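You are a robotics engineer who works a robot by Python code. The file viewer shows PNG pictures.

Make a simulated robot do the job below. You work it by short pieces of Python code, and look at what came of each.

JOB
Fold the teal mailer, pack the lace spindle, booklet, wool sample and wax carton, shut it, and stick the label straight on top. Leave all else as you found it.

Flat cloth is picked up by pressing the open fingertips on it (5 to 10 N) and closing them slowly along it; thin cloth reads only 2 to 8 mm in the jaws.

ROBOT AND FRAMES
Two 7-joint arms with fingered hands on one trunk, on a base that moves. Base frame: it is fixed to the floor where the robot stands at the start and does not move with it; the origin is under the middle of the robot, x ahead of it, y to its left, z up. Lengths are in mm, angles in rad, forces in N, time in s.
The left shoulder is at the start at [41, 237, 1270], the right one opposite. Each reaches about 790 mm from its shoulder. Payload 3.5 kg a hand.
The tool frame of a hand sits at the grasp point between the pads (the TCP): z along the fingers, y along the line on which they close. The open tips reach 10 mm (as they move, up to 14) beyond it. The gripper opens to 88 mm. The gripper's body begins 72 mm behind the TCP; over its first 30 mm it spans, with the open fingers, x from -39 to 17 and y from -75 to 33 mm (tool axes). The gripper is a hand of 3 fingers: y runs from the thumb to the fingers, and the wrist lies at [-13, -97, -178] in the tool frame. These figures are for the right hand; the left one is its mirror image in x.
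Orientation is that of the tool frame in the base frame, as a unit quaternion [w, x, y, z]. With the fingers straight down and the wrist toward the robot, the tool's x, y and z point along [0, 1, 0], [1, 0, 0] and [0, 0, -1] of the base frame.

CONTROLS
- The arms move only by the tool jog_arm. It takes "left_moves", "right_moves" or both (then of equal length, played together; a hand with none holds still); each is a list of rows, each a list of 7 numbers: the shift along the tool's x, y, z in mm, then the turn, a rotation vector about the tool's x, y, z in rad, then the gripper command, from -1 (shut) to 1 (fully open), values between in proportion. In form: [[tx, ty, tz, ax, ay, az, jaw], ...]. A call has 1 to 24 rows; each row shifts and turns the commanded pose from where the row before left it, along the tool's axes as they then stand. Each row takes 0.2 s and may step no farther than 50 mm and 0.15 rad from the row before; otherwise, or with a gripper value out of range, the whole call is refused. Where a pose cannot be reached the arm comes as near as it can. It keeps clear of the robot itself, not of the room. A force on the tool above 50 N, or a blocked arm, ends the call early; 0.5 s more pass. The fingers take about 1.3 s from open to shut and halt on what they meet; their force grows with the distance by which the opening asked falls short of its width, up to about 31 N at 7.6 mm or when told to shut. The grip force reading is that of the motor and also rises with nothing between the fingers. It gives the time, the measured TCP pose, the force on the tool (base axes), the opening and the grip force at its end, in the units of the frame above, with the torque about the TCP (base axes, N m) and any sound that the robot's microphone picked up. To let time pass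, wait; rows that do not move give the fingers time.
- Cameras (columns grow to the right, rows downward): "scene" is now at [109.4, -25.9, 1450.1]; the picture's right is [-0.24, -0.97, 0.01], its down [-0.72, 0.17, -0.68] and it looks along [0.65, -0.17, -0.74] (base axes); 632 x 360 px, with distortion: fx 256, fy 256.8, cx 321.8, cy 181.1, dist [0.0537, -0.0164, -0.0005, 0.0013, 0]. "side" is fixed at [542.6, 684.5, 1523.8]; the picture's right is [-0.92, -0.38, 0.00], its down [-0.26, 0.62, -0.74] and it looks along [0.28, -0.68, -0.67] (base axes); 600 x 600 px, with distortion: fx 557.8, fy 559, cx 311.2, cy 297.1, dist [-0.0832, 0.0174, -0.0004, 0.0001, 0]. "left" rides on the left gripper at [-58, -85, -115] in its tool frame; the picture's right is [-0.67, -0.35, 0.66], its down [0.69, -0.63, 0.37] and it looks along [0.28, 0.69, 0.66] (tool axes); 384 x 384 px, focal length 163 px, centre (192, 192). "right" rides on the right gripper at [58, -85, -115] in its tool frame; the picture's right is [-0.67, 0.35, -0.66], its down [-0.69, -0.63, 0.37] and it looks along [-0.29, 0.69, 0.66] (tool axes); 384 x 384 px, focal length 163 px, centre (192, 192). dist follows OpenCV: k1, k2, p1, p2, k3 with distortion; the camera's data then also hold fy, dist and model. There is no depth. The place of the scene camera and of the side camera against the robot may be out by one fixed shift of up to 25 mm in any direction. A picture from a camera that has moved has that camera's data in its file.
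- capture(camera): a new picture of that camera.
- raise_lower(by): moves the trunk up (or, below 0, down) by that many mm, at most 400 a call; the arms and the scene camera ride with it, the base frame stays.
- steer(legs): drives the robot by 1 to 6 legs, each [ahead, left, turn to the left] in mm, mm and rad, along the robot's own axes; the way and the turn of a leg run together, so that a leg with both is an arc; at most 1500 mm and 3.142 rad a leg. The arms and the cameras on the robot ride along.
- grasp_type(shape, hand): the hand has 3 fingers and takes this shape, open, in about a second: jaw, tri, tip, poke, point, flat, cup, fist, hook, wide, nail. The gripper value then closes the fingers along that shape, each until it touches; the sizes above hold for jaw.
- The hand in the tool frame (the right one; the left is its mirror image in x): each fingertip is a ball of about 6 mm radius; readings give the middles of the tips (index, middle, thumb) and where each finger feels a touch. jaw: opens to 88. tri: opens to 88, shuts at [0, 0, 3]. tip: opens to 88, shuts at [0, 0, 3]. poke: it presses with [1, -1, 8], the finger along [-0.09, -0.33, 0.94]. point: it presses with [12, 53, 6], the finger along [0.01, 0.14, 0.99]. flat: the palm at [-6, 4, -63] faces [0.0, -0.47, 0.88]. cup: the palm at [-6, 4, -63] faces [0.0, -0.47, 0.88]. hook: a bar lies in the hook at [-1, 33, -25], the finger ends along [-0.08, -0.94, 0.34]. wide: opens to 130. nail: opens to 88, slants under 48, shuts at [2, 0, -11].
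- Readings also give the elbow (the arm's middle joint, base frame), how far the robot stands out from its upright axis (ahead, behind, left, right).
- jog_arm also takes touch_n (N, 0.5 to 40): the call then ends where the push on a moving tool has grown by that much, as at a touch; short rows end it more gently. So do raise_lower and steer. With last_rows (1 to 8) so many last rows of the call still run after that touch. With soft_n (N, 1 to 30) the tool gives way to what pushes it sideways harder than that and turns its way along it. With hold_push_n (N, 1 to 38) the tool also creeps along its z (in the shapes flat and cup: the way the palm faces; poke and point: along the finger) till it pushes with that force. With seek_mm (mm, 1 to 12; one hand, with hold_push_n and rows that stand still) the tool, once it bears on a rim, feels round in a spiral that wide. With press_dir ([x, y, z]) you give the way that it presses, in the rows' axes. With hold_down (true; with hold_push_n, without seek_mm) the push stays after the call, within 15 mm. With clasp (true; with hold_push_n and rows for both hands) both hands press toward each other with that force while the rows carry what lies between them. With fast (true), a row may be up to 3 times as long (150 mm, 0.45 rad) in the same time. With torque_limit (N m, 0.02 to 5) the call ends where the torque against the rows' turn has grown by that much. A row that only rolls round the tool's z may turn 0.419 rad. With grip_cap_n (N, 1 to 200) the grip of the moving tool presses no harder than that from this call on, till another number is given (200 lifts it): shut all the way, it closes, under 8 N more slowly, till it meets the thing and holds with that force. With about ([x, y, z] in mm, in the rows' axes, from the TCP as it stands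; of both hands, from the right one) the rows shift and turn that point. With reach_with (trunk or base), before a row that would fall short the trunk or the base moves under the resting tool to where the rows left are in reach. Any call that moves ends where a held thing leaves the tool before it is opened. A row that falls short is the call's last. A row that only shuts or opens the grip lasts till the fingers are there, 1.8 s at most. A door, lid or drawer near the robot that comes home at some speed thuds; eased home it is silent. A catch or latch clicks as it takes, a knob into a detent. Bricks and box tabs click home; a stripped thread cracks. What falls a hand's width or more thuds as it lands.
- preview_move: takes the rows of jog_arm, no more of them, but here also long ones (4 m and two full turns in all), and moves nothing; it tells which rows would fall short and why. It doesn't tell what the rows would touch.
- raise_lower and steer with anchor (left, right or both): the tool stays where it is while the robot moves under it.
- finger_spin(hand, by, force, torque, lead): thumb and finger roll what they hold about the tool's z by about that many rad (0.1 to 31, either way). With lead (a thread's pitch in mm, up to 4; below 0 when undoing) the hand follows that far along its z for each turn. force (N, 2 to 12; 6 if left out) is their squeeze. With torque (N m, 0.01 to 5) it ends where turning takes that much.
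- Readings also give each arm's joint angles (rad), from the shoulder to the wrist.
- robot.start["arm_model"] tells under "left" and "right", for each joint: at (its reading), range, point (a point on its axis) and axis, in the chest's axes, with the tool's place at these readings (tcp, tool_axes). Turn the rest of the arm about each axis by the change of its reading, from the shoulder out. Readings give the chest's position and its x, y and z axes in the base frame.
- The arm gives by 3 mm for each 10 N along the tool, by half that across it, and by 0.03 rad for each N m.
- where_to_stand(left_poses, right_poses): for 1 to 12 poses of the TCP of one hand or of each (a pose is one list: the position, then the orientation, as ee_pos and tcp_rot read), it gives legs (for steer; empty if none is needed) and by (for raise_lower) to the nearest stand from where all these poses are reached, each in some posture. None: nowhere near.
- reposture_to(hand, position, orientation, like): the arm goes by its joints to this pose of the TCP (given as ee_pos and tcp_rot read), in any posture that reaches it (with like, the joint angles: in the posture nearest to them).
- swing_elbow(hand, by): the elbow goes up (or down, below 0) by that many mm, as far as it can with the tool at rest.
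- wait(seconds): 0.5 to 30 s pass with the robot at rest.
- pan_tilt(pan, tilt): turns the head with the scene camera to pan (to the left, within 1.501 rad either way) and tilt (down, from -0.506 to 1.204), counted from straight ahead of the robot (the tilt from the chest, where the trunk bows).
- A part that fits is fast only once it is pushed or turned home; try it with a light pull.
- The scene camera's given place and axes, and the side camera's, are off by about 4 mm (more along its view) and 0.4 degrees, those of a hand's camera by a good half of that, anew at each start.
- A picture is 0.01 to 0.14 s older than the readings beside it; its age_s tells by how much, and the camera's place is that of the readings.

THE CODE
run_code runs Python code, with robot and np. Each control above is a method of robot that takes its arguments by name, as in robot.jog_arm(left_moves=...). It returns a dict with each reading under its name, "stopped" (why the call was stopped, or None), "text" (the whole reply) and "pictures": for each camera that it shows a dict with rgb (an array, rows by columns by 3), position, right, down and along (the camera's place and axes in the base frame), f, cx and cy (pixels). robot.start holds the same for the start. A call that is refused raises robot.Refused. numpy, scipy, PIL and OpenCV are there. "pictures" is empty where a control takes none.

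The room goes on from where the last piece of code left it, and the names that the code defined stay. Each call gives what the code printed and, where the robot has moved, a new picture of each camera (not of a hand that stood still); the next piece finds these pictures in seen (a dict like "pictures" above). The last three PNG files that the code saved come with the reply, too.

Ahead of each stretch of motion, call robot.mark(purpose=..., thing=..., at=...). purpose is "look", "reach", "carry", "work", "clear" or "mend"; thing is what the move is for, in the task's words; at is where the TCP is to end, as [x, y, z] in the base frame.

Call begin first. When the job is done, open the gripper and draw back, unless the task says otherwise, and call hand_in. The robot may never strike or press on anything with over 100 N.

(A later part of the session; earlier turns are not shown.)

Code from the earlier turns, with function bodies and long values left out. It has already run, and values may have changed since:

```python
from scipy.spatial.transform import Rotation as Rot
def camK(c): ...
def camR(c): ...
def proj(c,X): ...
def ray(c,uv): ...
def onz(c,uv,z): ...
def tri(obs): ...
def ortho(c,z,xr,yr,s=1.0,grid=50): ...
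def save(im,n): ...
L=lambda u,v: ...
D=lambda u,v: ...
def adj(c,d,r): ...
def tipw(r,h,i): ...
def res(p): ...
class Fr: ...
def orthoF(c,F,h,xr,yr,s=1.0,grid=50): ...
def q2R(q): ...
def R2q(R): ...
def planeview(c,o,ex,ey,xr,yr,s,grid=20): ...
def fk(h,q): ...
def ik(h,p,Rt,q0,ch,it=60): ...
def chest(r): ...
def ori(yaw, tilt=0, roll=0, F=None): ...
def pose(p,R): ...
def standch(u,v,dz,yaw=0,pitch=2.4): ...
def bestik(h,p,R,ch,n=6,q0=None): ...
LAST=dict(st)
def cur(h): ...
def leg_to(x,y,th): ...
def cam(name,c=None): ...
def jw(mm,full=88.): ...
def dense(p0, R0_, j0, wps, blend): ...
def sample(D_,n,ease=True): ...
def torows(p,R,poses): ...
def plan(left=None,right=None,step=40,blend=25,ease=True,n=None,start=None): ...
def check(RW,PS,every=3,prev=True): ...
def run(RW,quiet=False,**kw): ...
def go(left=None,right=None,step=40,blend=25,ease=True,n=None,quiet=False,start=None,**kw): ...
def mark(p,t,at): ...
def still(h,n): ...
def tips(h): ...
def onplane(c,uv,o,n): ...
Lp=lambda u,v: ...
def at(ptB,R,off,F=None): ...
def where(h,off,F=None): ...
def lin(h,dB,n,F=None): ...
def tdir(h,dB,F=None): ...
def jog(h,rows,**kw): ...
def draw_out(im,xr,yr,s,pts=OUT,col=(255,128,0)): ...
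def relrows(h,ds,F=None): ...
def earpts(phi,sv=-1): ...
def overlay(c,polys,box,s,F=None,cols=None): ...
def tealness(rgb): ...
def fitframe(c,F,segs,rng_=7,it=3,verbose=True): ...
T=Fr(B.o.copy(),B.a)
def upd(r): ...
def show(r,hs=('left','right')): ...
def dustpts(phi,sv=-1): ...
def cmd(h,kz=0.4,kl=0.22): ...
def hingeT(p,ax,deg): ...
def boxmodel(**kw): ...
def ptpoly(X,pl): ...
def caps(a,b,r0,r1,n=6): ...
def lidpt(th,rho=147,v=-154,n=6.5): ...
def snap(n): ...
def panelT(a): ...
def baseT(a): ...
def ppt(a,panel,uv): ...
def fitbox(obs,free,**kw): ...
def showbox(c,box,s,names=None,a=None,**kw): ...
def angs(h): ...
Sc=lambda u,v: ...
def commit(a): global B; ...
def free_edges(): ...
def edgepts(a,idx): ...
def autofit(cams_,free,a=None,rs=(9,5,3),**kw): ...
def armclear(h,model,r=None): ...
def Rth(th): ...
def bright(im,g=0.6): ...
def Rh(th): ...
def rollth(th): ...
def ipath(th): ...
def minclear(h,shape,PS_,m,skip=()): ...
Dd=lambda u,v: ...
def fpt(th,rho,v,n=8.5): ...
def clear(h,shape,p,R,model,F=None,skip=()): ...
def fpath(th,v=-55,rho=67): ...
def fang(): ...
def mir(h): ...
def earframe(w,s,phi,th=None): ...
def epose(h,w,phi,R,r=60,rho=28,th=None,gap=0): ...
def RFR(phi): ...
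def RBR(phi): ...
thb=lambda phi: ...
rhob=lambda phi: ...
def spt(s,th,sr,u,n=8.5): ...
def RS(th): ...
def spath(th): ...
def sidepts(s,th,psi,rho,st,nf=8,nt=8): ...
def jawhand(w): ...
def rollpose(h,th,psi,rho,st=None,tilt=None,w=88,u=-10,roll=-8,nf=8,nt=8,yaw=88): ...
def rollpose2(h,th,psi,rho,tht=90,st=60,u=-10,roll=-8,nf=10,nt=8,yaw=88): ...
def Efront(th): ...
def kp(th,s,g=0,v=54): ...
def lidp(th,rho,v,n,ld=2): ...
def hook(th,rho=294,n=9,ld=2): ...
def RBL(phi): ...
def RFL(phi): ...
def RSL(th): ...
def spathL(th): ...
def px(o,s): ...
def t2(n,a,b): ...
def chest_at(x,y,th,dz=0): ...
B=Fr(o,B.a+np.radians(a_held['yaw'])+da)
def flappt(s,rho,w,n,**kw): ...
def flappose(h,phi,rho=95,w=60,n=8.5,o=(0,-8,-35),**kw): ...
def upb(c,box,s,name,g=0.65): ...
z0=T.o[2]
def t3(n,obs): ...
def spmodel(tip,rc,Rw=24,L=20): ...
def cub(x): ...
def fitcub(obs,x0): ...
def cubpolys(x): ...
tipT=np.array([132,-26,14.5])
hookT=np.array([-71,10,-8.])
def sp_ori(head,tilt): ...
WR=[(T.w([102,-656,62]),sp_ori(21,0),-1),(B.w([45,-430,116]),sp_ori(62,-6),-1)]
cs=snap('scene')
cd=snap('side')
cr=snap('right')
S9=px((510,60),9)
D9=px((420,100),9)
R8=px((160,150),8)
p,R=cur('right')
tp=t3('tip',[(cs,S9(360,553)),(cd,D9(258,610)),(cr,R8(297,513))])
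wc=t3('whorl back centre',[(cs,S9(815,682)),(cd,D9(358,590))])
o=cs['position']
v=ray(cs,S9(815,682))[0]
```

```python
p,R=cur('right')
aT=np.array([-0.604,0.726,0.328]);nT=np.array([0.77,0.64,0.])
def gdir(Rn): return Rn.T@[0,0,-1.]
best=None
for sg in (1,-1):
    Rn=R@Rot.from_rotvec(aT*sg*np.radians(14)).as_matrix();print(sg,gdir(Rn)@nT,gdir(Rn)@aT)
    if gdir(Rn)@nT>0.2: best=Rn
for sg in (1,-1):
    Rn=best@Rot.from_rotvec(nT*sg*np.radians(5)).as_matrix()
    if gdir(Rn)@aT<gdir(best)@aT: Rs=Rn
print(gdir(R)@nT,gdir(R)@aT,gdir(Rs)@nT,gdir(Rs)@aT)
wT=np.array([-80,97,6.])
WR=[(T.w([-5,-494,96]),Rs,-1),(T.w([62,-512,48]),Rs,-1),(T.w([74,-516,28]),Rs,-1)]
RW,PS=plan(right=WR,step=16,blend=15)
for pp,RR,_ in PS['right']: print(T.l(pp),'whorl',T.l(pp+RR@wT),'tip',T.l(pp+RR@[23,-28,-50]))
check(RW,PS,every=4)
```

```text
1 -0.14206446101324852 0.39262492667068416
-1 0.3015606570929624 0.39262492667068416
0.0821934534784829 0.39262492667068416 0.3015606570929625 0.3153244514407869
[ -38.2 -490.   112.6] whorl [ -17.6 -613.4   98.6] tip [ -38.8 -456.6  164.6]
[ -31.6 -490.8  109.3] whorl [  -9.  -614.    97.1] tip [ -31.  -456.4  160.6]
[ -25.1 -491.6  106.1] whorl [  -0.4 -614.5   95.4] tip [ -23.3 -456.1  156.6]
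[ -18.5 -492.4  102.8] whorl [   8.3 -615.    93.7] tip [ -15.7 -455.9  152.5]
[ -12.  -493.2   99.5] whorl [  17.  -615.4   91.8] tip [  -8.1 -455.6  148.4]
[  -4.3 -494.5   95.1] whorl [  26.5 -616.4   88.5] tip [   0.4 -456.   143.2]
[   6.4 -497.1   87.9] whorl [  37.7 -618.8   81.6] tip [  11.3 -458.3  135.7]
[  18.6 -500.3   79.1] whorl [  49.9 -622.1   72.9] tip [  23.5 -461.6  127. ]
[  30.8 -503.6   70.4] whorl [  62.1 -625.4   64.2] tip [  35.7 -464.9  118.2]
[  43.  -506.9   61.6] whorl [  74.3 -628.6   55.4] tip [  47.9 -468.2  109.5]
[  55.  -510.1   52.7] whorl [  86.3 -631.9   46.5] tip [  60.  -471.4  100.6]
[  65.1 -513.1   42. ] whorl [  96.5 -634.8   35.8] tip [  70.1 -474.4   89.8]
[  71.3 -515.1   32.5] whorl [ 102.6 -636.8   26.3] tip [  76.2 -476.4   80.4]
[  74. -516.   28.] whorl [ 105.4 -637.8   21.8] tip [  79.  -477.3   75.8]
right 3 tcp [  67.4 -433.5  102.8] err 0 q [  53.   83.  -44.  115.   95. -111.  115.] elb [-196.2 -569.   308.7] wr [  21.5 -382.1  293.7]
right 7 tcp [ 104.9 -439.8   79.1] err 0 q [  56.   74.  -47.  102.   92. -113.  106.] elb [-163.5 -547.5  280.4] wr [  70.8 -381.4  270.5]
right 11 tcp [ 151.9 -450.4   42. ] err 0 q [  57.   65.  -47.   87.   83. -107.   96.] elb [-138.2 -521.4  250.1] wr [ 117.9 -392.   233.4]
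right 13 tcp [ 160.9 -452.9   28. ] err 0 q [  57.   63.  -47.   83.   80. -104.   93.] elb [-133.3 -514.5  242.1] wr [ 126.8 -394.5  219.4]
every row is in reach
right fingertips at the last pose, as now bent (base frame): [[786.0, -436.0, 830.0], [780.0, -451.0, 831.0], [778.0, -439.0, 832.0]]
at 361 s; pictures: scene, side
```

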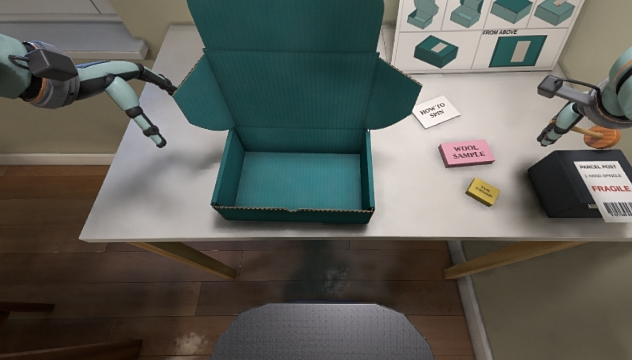

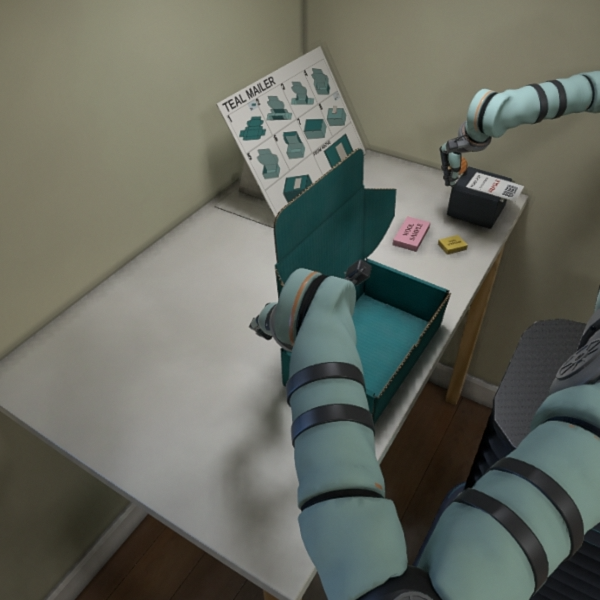

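```python
mark('mend','lace spindle',WR[-1][0])
r=run(RW)
print(LAST['right_fingertips'],T.l(cur('right')[0]))
cs=snap('scene');cd=snap('side');cr=snap('right')
upb(cs,(470,60,632,190),7,'a.png',0.7);upb(cd,(375,120,500,230),8,'b.png',0.7)
```

```text
t 364.4 stopped None
  ( left F [-0.4 -0.4  0.1] hold None elb h 306 )
  right B [ 162.7 -452.2   27.8] F [-0.6 -0.7 -0.1] w 0.1 gf 9.9 elb [-133.2 -516.1  242.5] q [  58.   63.  -48.   84.   80. -104.   94.]
[[6.1, -0.7, 2.8], [-8.4, 4.4, 2.5], [-2.9, -1.1, 1.3]] [  75.8 -515.4   27.8]
at 364 s; pictures: scene, right, side, a.png, b.png
```

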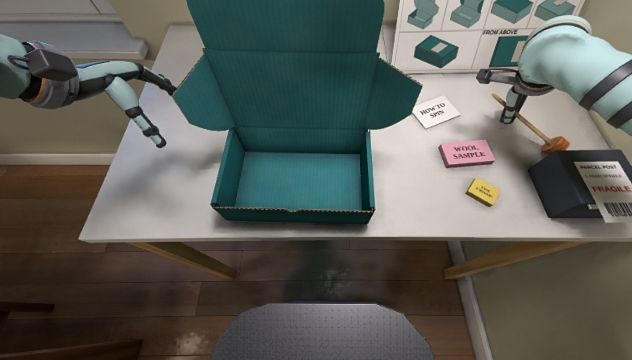

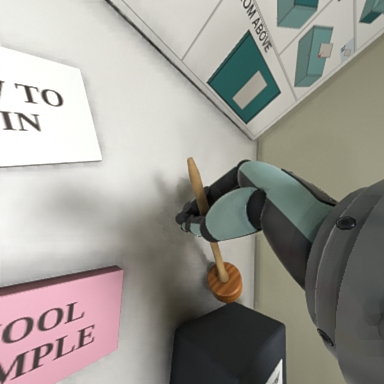

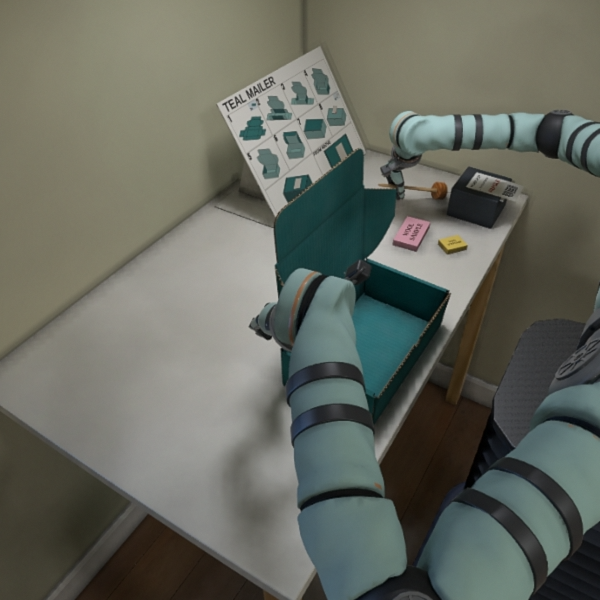

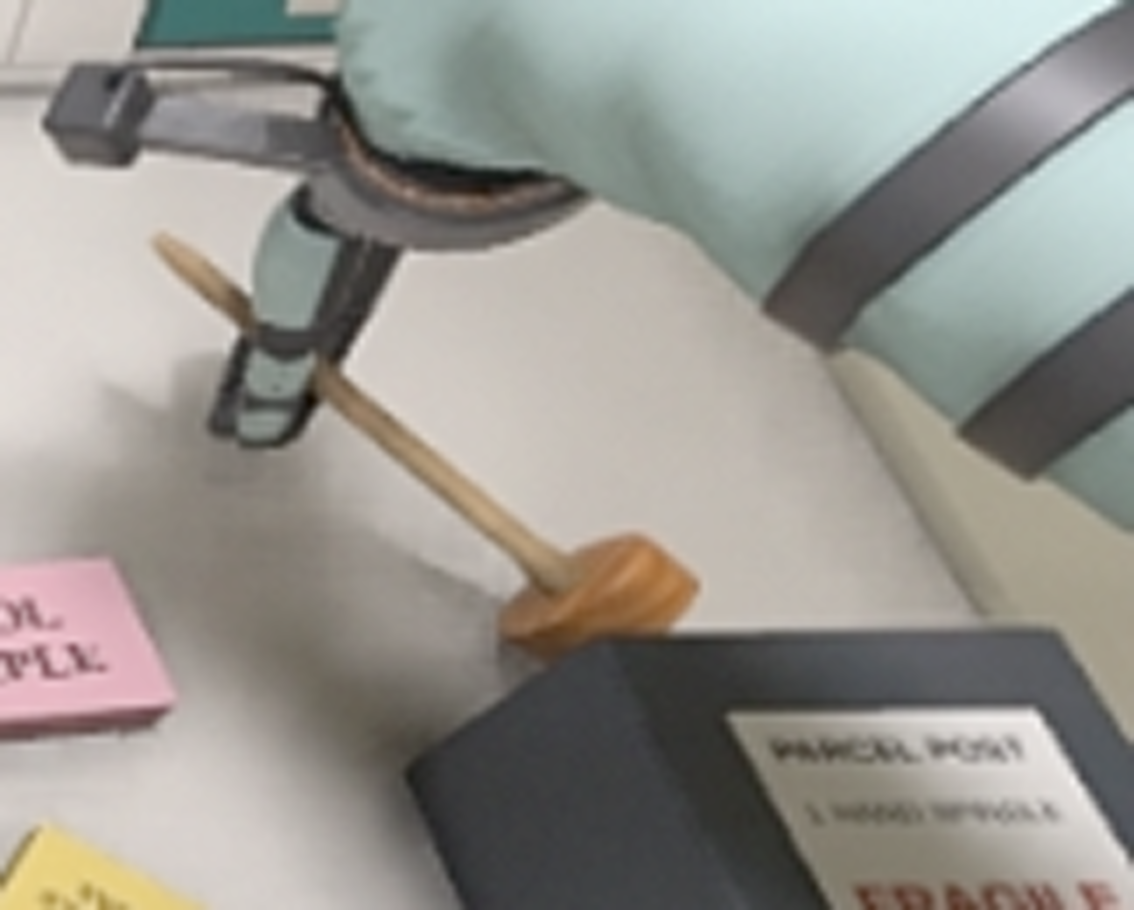

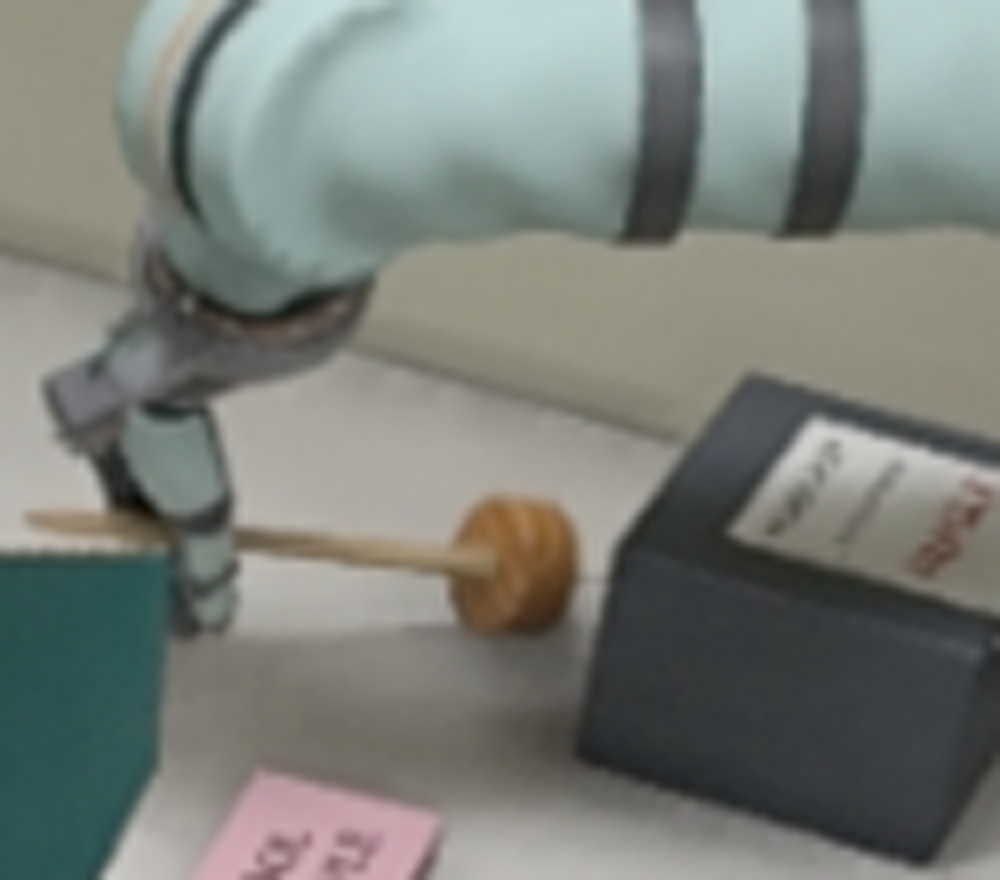

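```python
S7=px((470,60),7);D8b=px((375,120),8)
upb(cr,(150,140,300,330),6,'a.png',0.8)
p,R=cur('right')
tp=t3('tip',[(cs,S7(158,238)),(cd,D8b(27,519)),(cr,(190.3,158))]);print('tool',(T.w(tp)-p)@R)
wc=t3('whorl back centre',[(cs,S7(562,582)),(cd,D8b(488,563)),(cr,(224,278))]);print('tool',(T.w(wc)-p)@R,np.linalg.norm(wc-tp),angs('right'))
t3('disp top far right',[(cs,S7(1057,631)),(cd,D8b(750,374)),(cr,(285,324))]);t3('disp top far left',[(cs,S7(598,640)),(cd,D8b(615,548)),(cr,(233,303))]);t3('disp bot far left',[(cs,S7(404,770)),(cd,D8b(577,755)),(cr,(176,329))])
```

```text
tip [ 119.2 -477.    65.8] [1.4 1.2 0.7]
tool [ 45.9   4.4 -51.7]
whorl back centre [  17.1 -590.1   25. ] [1.  1.2 0.2]
tool [-91.7  -1.6  25.3] 157.80540176427525 [-31.6 -13.3 -11.1]
disp top far right [ -33.  -661.5   70.6] [1.9 2.1 0.4]
disp top far left [ -11.  -592.6   34.8] [8.  9.1 4.7]
disp bot far left [ -33.  -544.    -0.5] [0.4 0.6 0.2]
at 364 s; pictures: a.png
```

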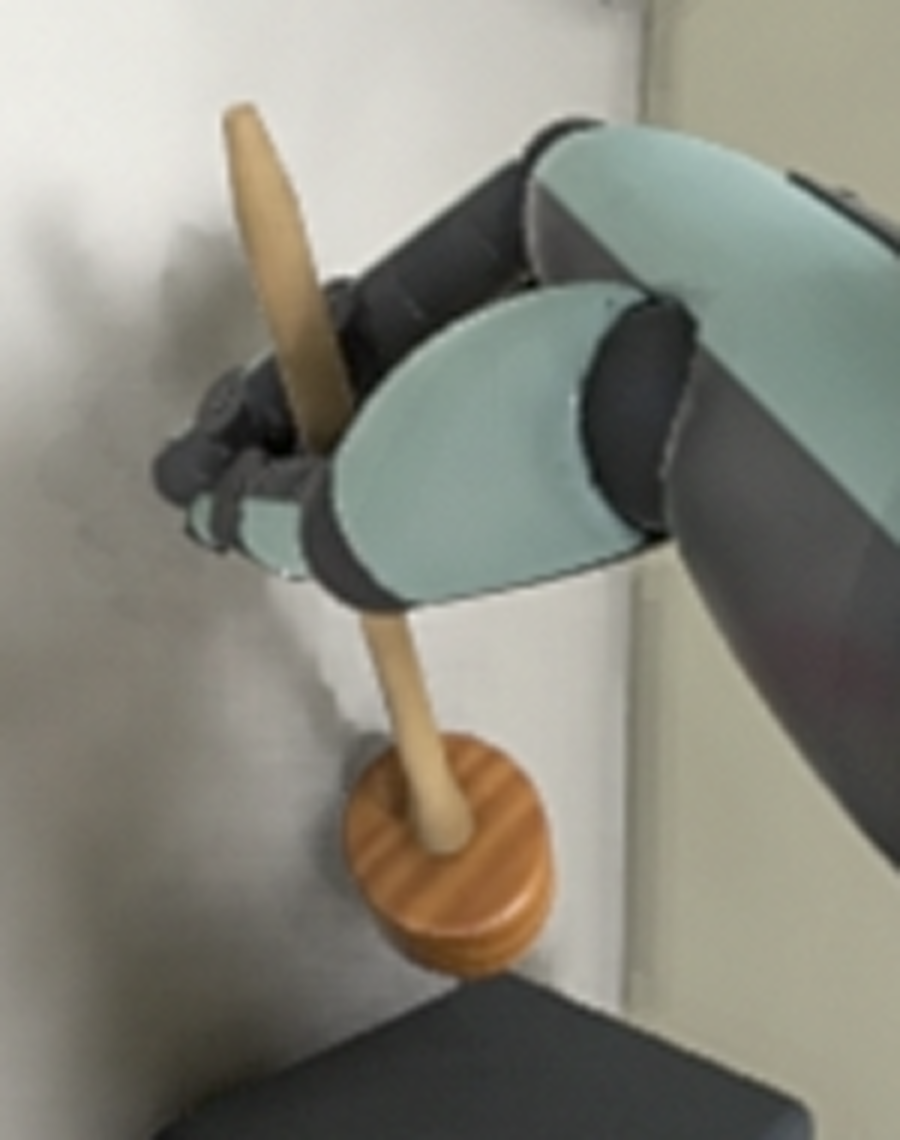

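```python
Rw=ori(-42,0,0,F=T)
WR=[(T.w([84,-516,11]),Rw,-1)]
RW,PS=plan(right=WR,step=12)
RW['right']+=[[0,0,0,0,0,0,jw(x)] for x in (8,16,26)]
mark('mend','lace spindle',T.w([50,-554,22]))
r=run(RW,quiet=True)
r=go(right=[(T.w([78,-523,13]),Rw,jw(50)),(T.w([50,-554,22]),Rw,jw(66))],step=14,blend=5)
cs=snap('scene');cd=snap('side');cr=snap('right')
upb(cs,(470,60,632,190),7,'a.png',0.7);upb(cd,(375,120,500,230),8,'b.png',0.7);upb(cr,(60,130,300,340),5,'c.png',0.8)
```

```text
t 369.6 stopped None
  ( left F [0.3 0.1 0.3] hold None elb h 306 )
  right B [ 138.6 -492.5   23.8] F [-0.5 -0.7  0.2] w 65.4 gf 0.1 elb [-202.2 -565.7  260.2] q [ 43.  76. -43.  98.  65. -84. 105.]
at 370 s; pictures: scene, right, side, a.png, b.png, c.png
```

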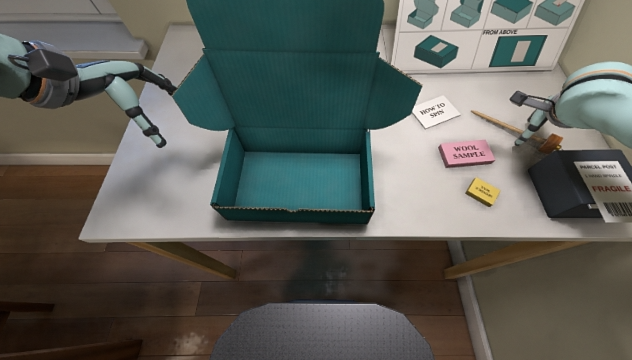

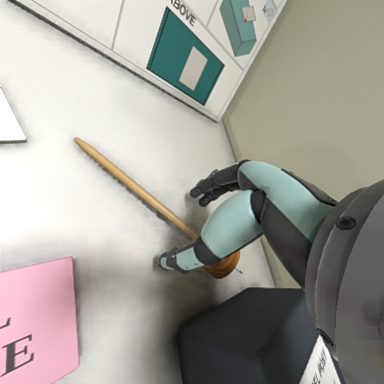

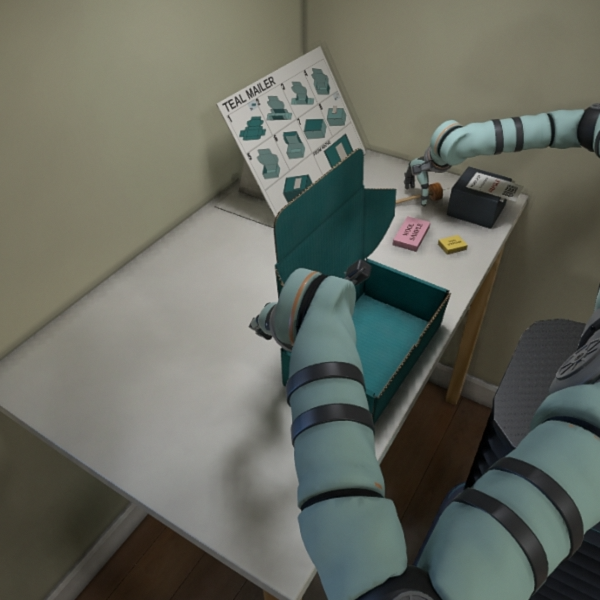

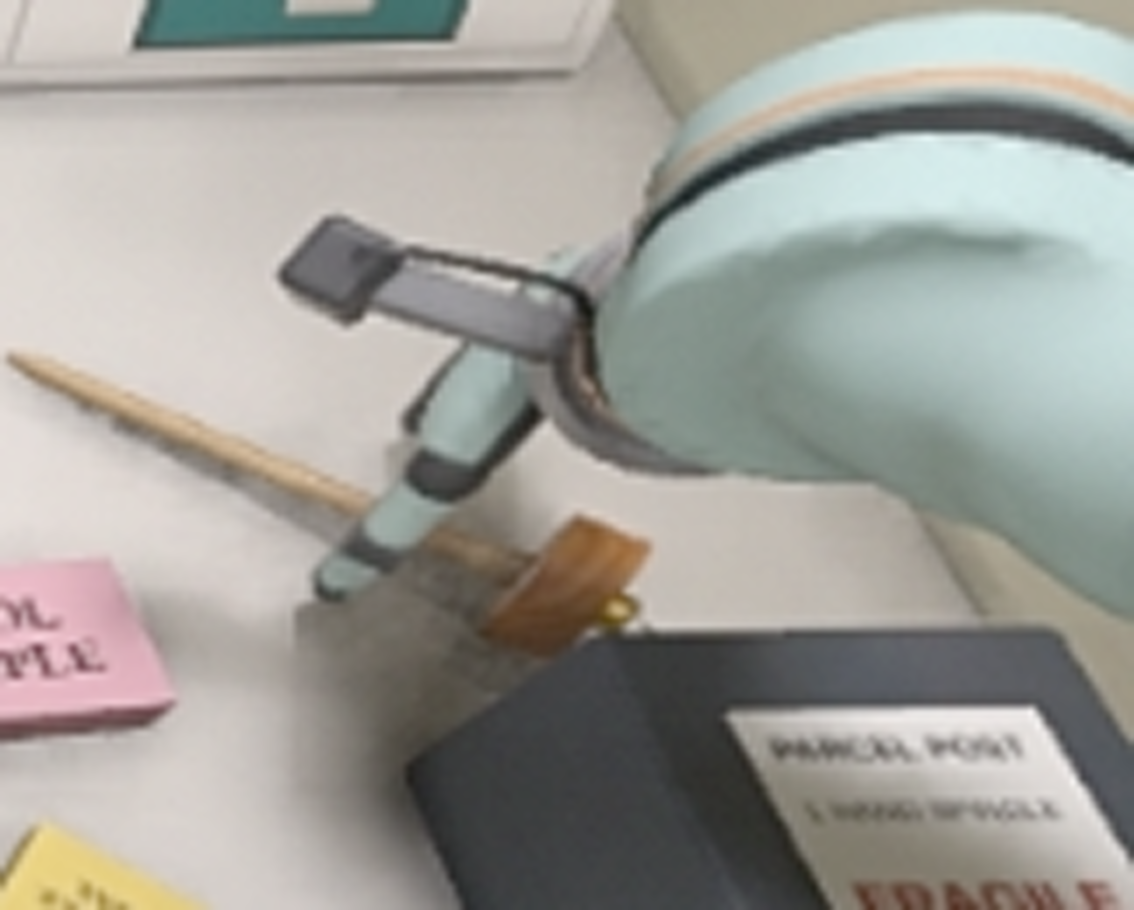

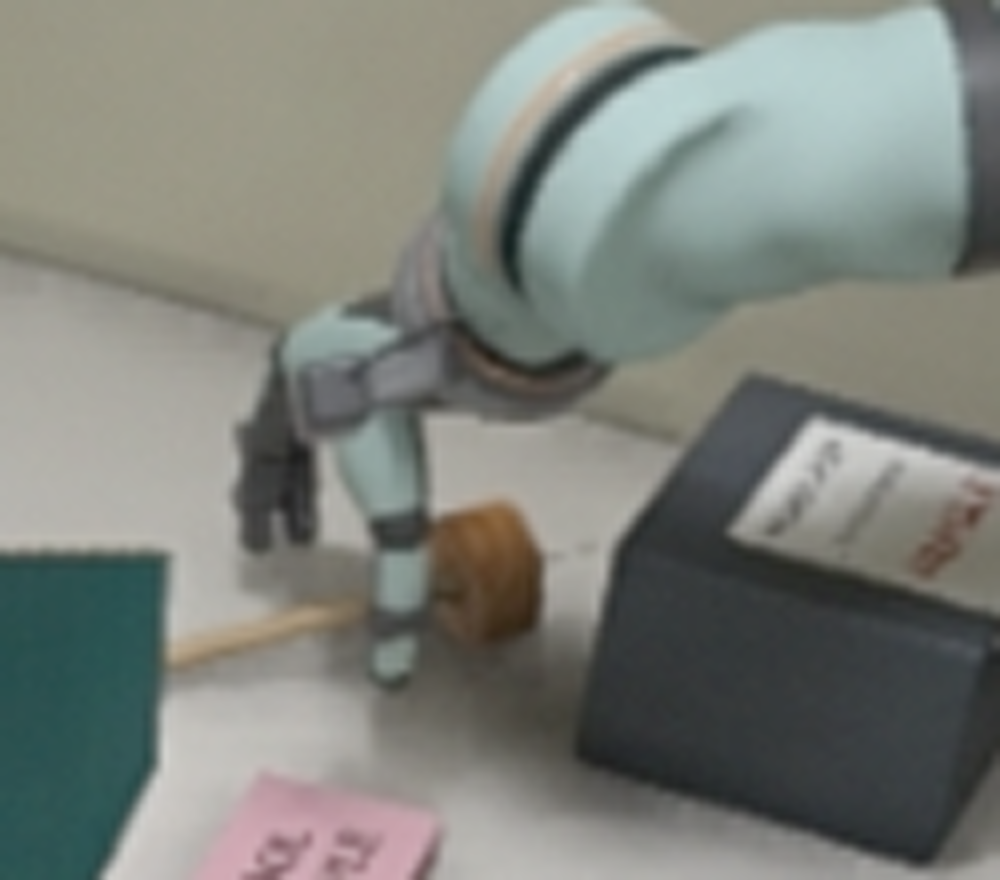

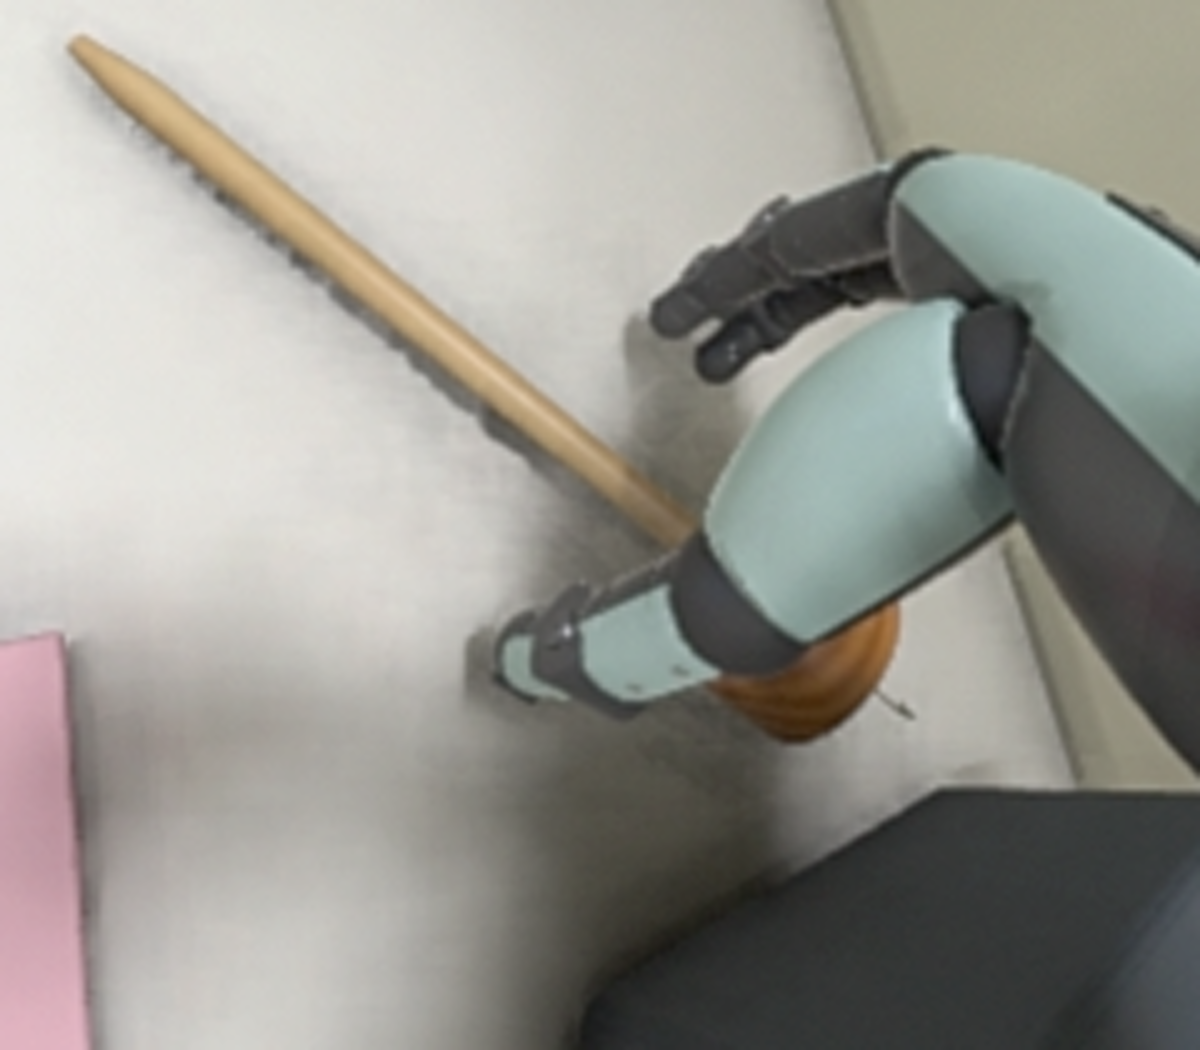

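```python
R5=px((60,130),5)
p,R=cur('right');TP=p+np.array(LAST['right_fingertips'])@R.T
print('proj r',((proj(cr,TP)-[60,130]+.5)*5).round(),'\nproj s',((proj(cs,TP)-[470,60]+.5)*7).round(),'\nproj d',((proj(cd,TP)-[375,120]+.5)*8).round())
def shift(c,du,dv):
    c=dict(c);c['cx']+=du;c['cy']+=dv;return c
crs=shift(cr,1.4,-1.4)
tp=t3('tip',[(cs,S7(10,359)),(crs,R5(76,41))]);print(T.l(onz(crs,R5(76,41),z0+0.5)[0]))
hk=t3('hook',[(cd,D8b(597,547)),(crs,R5(912,716))])
t3('whorl back c',[(cs,S7(530,572)),(cd,D8b(462,580))])
t3('hub',[(cs,S7(620,612)),(cd,D8b(545,560))])
def spshow(tip,wb,Rw=22,L=18):
    tip=np.array(tip,float);wb=np.array(wb,float);ax=(tip-wb)/np.linalg.norm(tip-wb)
    sm=spmodel(tip,wb-ax*L,Rw,L)+[np.array([T.l(x)+d for d in ([0,0,-6],[0,0,6])]) for x in TP]
    save(overlay(crs,sm,(120,160,280,300),7,F=T),'a.png');save(overlay(cs,sm,(500,105,590,170),12,F=T),'b.png');save(overlay(cd,sm,(395,165,465,215),14,F=T),'c.png')
spshow([124,-470,0.5],[19,-586,19.5])
```

```text
proj r [[677. 321.]
 [720. 369.]
 [533. 662.]] 
proj s [[423. 429.]
 [469. 454.]
 [337. 584.]] 
proj d [[269. 534.]
 [316. 527.]
 [397. 661.]]
tip [ 128.4 -468.2    2.4] [1.2 1.2]
[ 128.3 -468.6    0.5]
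hook [  -8.4 -615.9   24.2] [0.2 0.2]
whorl back c [  24.5 -588.9   17.9] [1.9 1.9]
hub [   3.9 -601.1   25.4] [2.1 2.1]
at 370 s; pictures: a.png, b.png, c.png
```

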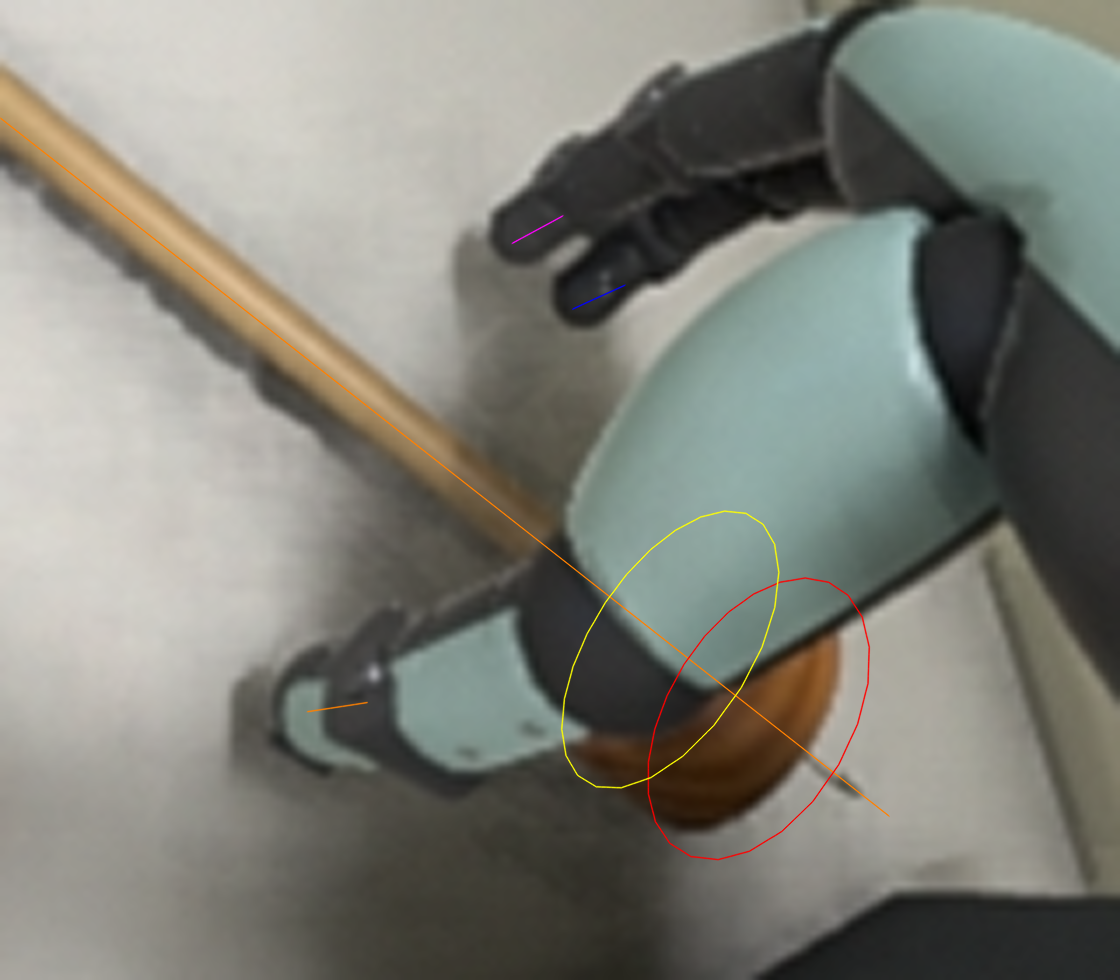

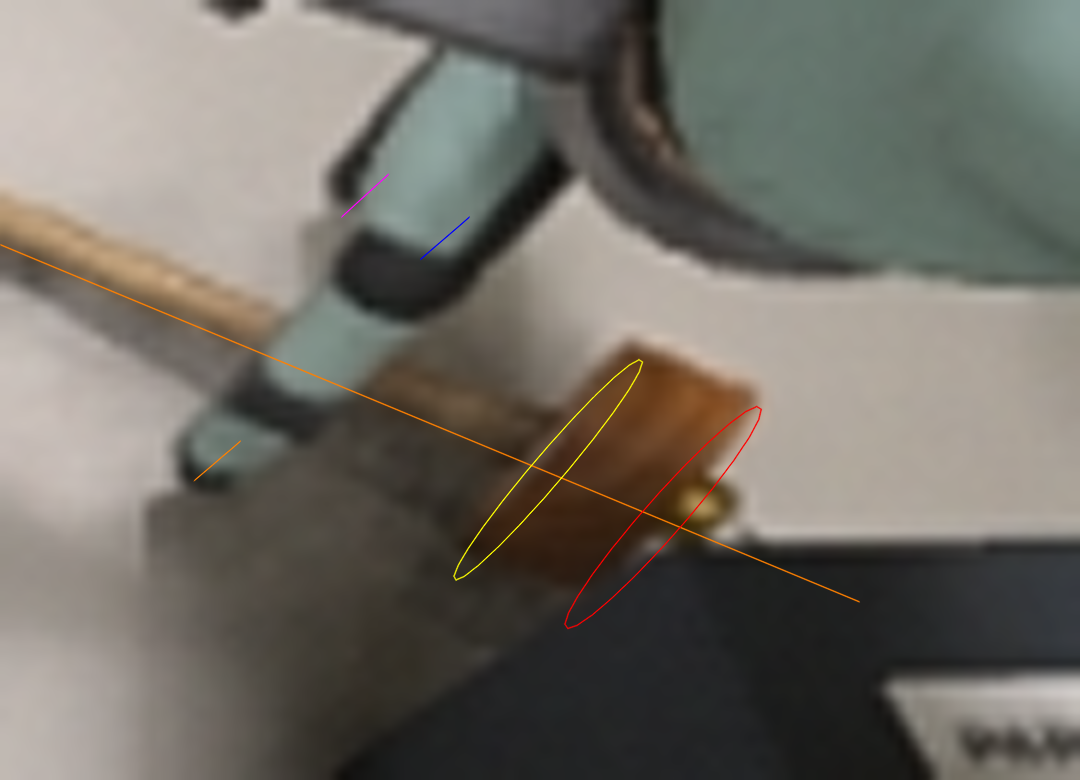

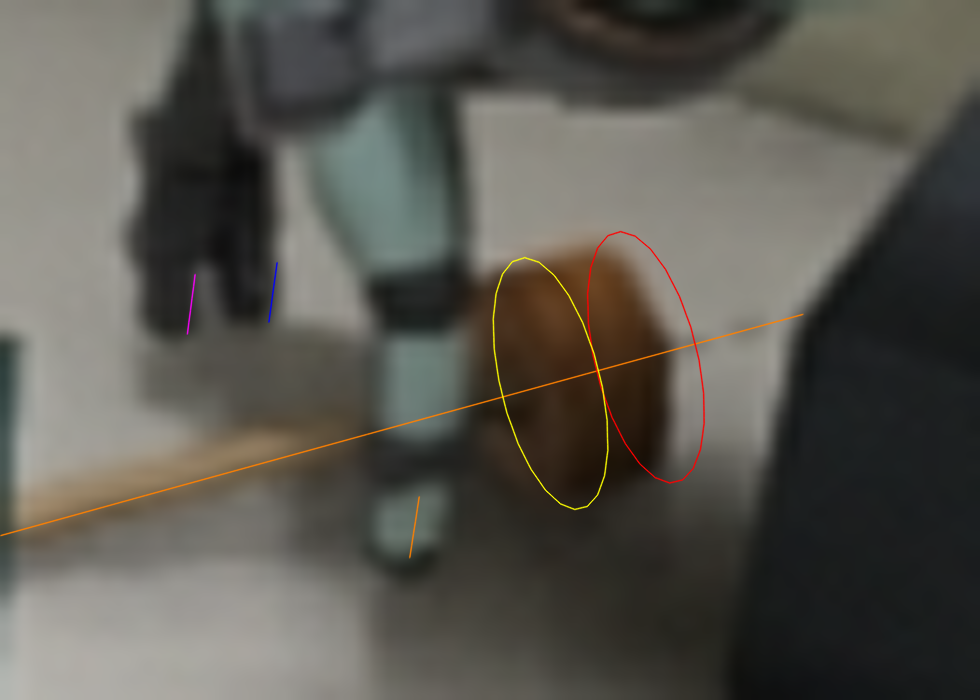

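```python
Rw=ori(-42.3,0,-3,F=T);pw=T.w([17.9,-589.3,21.5])
mark('mend','lace spindle',pw)
RW,PS=plan(right=[(pw,Rw,jw(58))],step=16)
RW['right']+=[[0,0,0,0,0,0,jw(58)],[0,0,0,0,0,0,-1.0]]
r=run(RW,grip_cap_n=10)
print(T.l(cur('right')[0]),LAST['right_fingertips'])
cs=snap('scene');cd=snap('side');cr=snap('right')
upb(cs,(470,60,632,190),7,'a.png',0.7);upb(cd,(375,120,500,230),8,'b.png',0.7);upb(cr,(20,90,300,340),4,'c.png',0.7)
```

```text
t 371.8 stopped None
  ( left F [-1.4  0.1 -0.5] hold None elb h 306 )
  right B [ 108.3 -528.1   18.9] F [-0.3  0.1  0.1] w 38.5 gf 10.0 elb [-228.  -580.9  279.3] q [ 38.  82. -43. 101.  66. -80. 104.]
     right_mean force [0.07, -0.02, 0.06]
     right_touch [[4.6, 23.5, 3.0], [-8.2, 22.9, 3.2], [0.9, -18.7, 1.3]]
[  18.  -588.7   18.9] [[5.1, 27.4, 2.6], [-8.8, 27.1, 2.4], [0.8, -22.6, 1.3]]
at 372 s; pictures: scene, right, side, a.png, b.png, c.png
```

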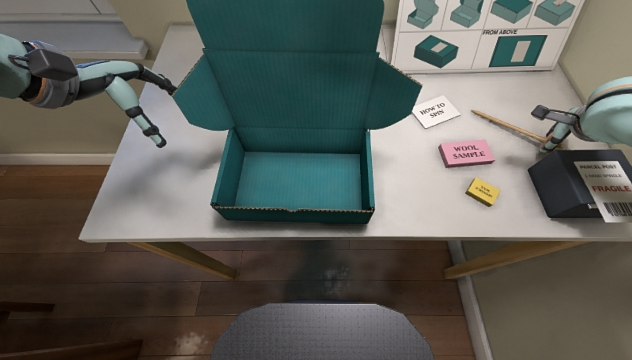

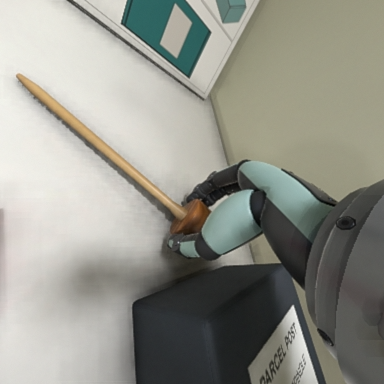

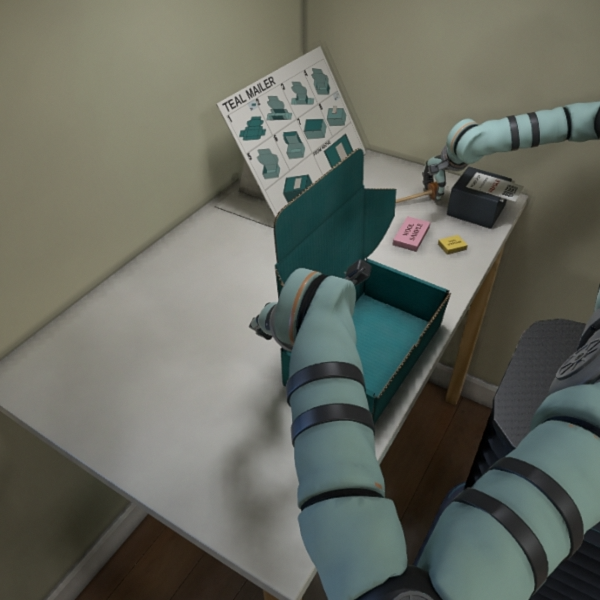

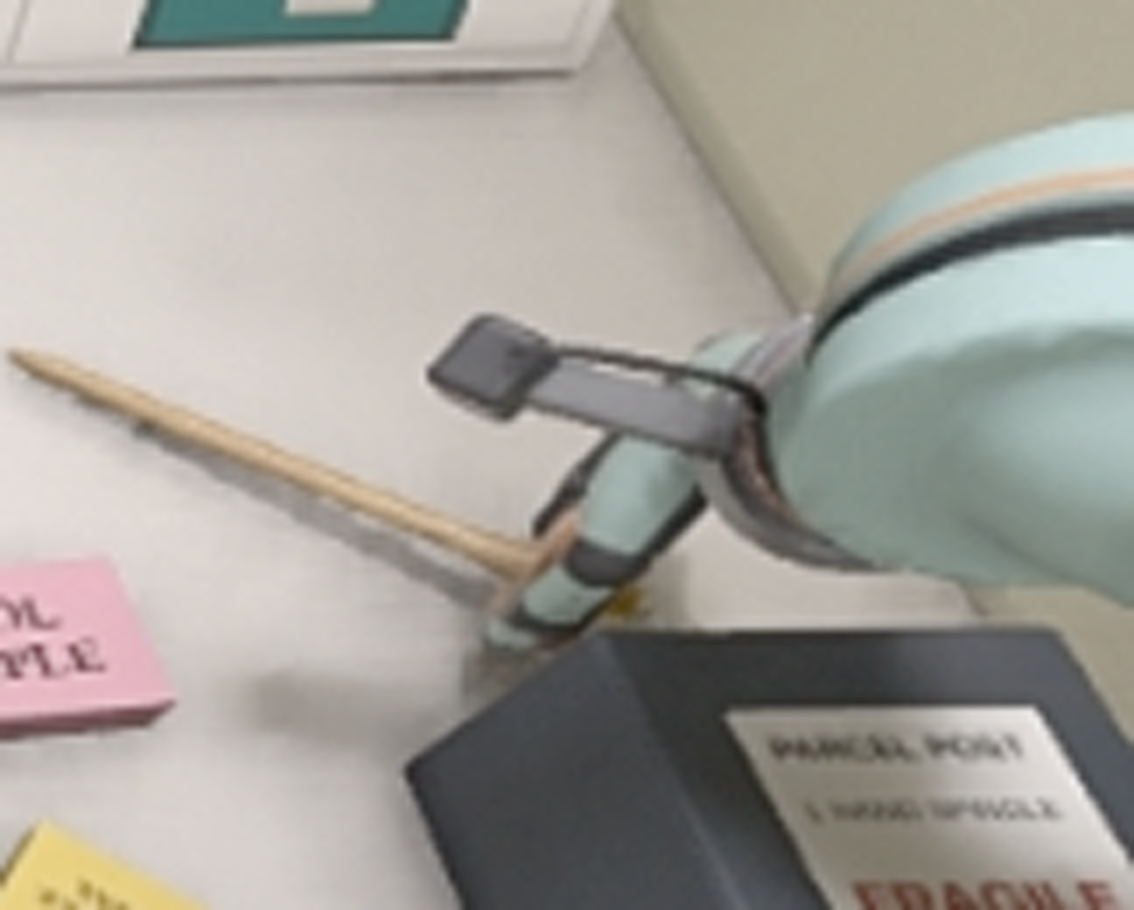

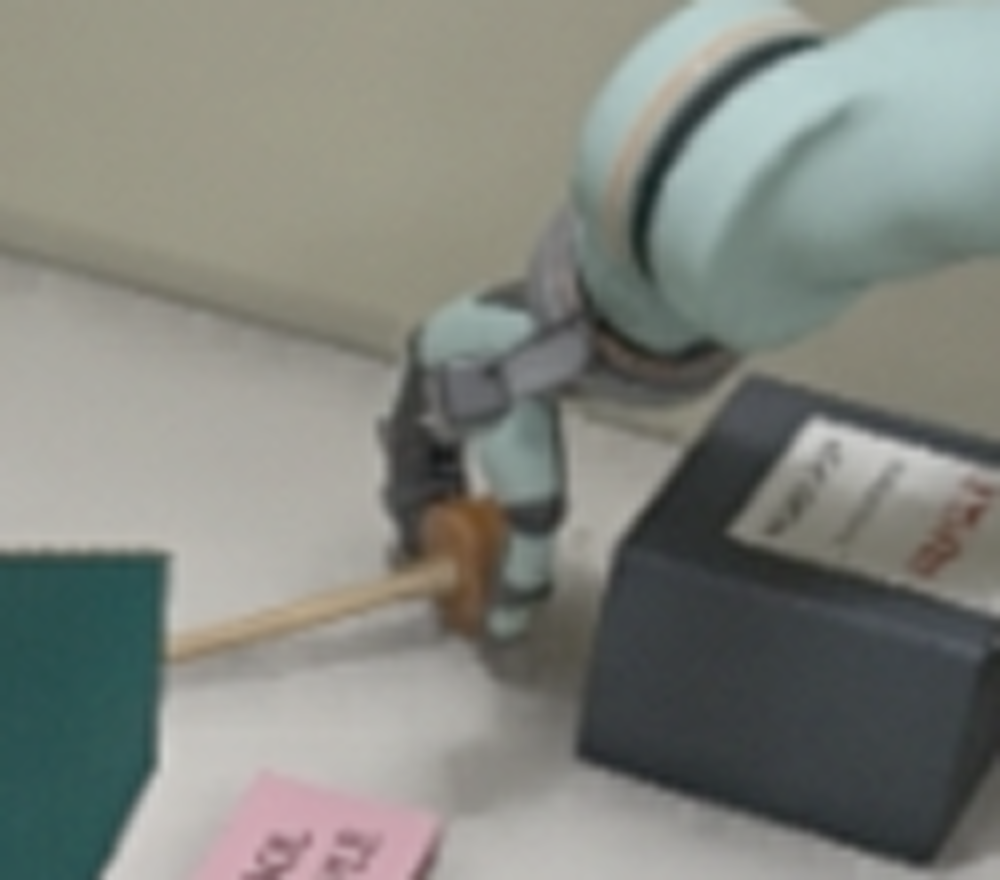

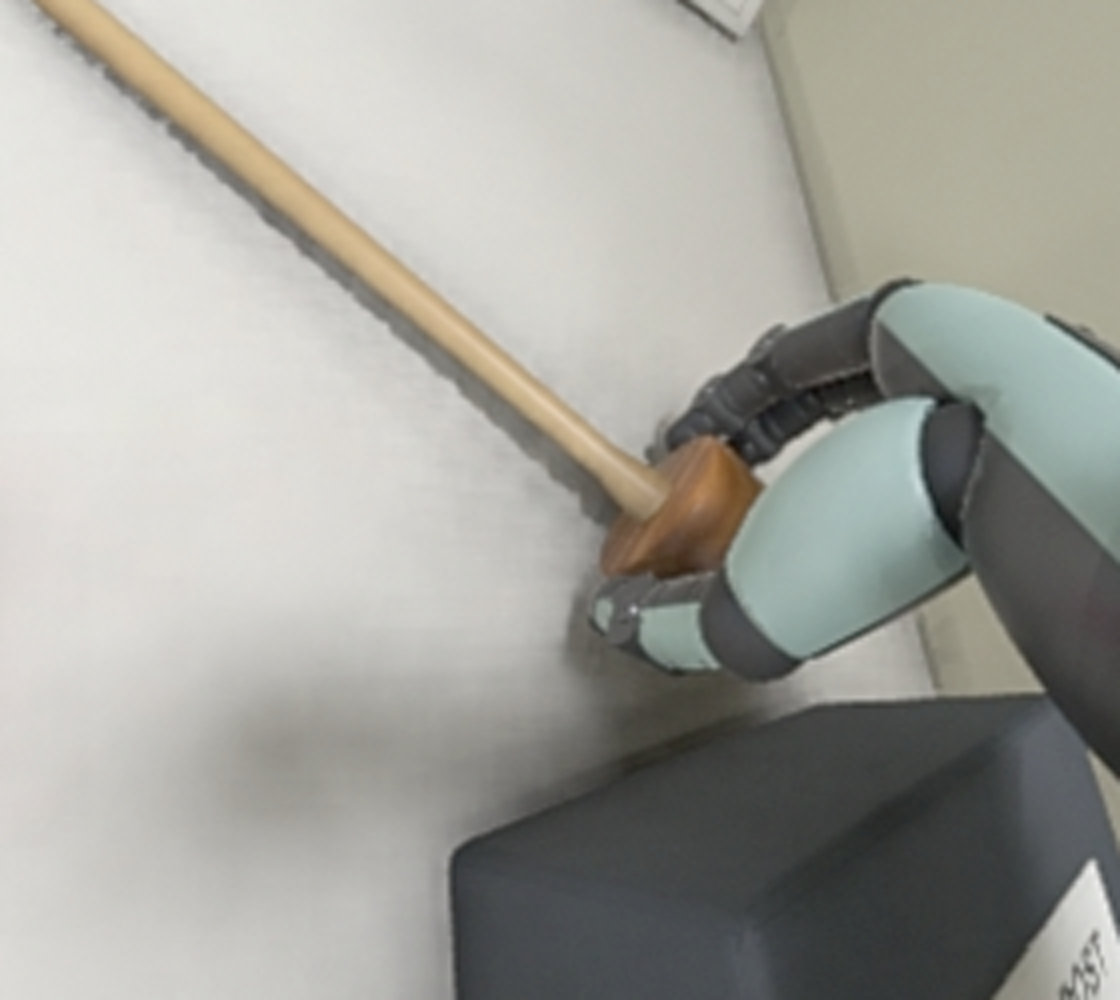

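```python
pg,Rg=cur('right')
tipT=(T.w([128.3,-468.6,0.5])-pg)@Rg;wcT=np.array([-2,2.3,0.]);axT=(tipT-wcT)/np.linalg.norm(tipT-wcT);hookT=tipT-axT*203
print(tipT,hookT)
SP={'shaft':[(hookT+axT*s_,4.) for s_ in np.linspace(0,201,12)],'whorl':[(wcT,22.)]}
mark('carry','lace spindle',B.w([35,-64,21]))
r=go(right=[(T.w([21,-586,50]),Rg,-1),(T.w([24,-570,84]),sp_ori(57,-2),-1)],step=26,blend=15)
cr=snap('right');crs=shift(cr,1.4,-1.4);p,R=cur('right')
print(LAST['right_fingertips'])
save(overlay(crs,[B.l(p+np.array([hookT,tipT])@R.T)],(0,50,290,300),4),'a.png')
```

```text
[163.7   0.8  10.7] [-38.8   2.6  -2.4]
t 373.0 stopped None
  ( left F [ 0.4 -0.6  0. ] hold None elb h 306 )
  right B [ 114.5 -510.8   85.8] F [ 0.1 -0.5 -1. ] w 37.4 gf 10.2 elb [-225.1 -581.1  306.9] q [ 44.  87. -40. 104.  78. -85.  96.]
     right_touch [[5.2, 22.1, 3.5], [-8.8, 21.9, 3.1], [0.7, -18.4, 3.2]]
[[4.8, 25.8, 3.0], [-8.6, 26.0, 3.5], [-0.5, -22.5, 1.7]]
at 373 s; pictures: scene, right, side, a.png
```

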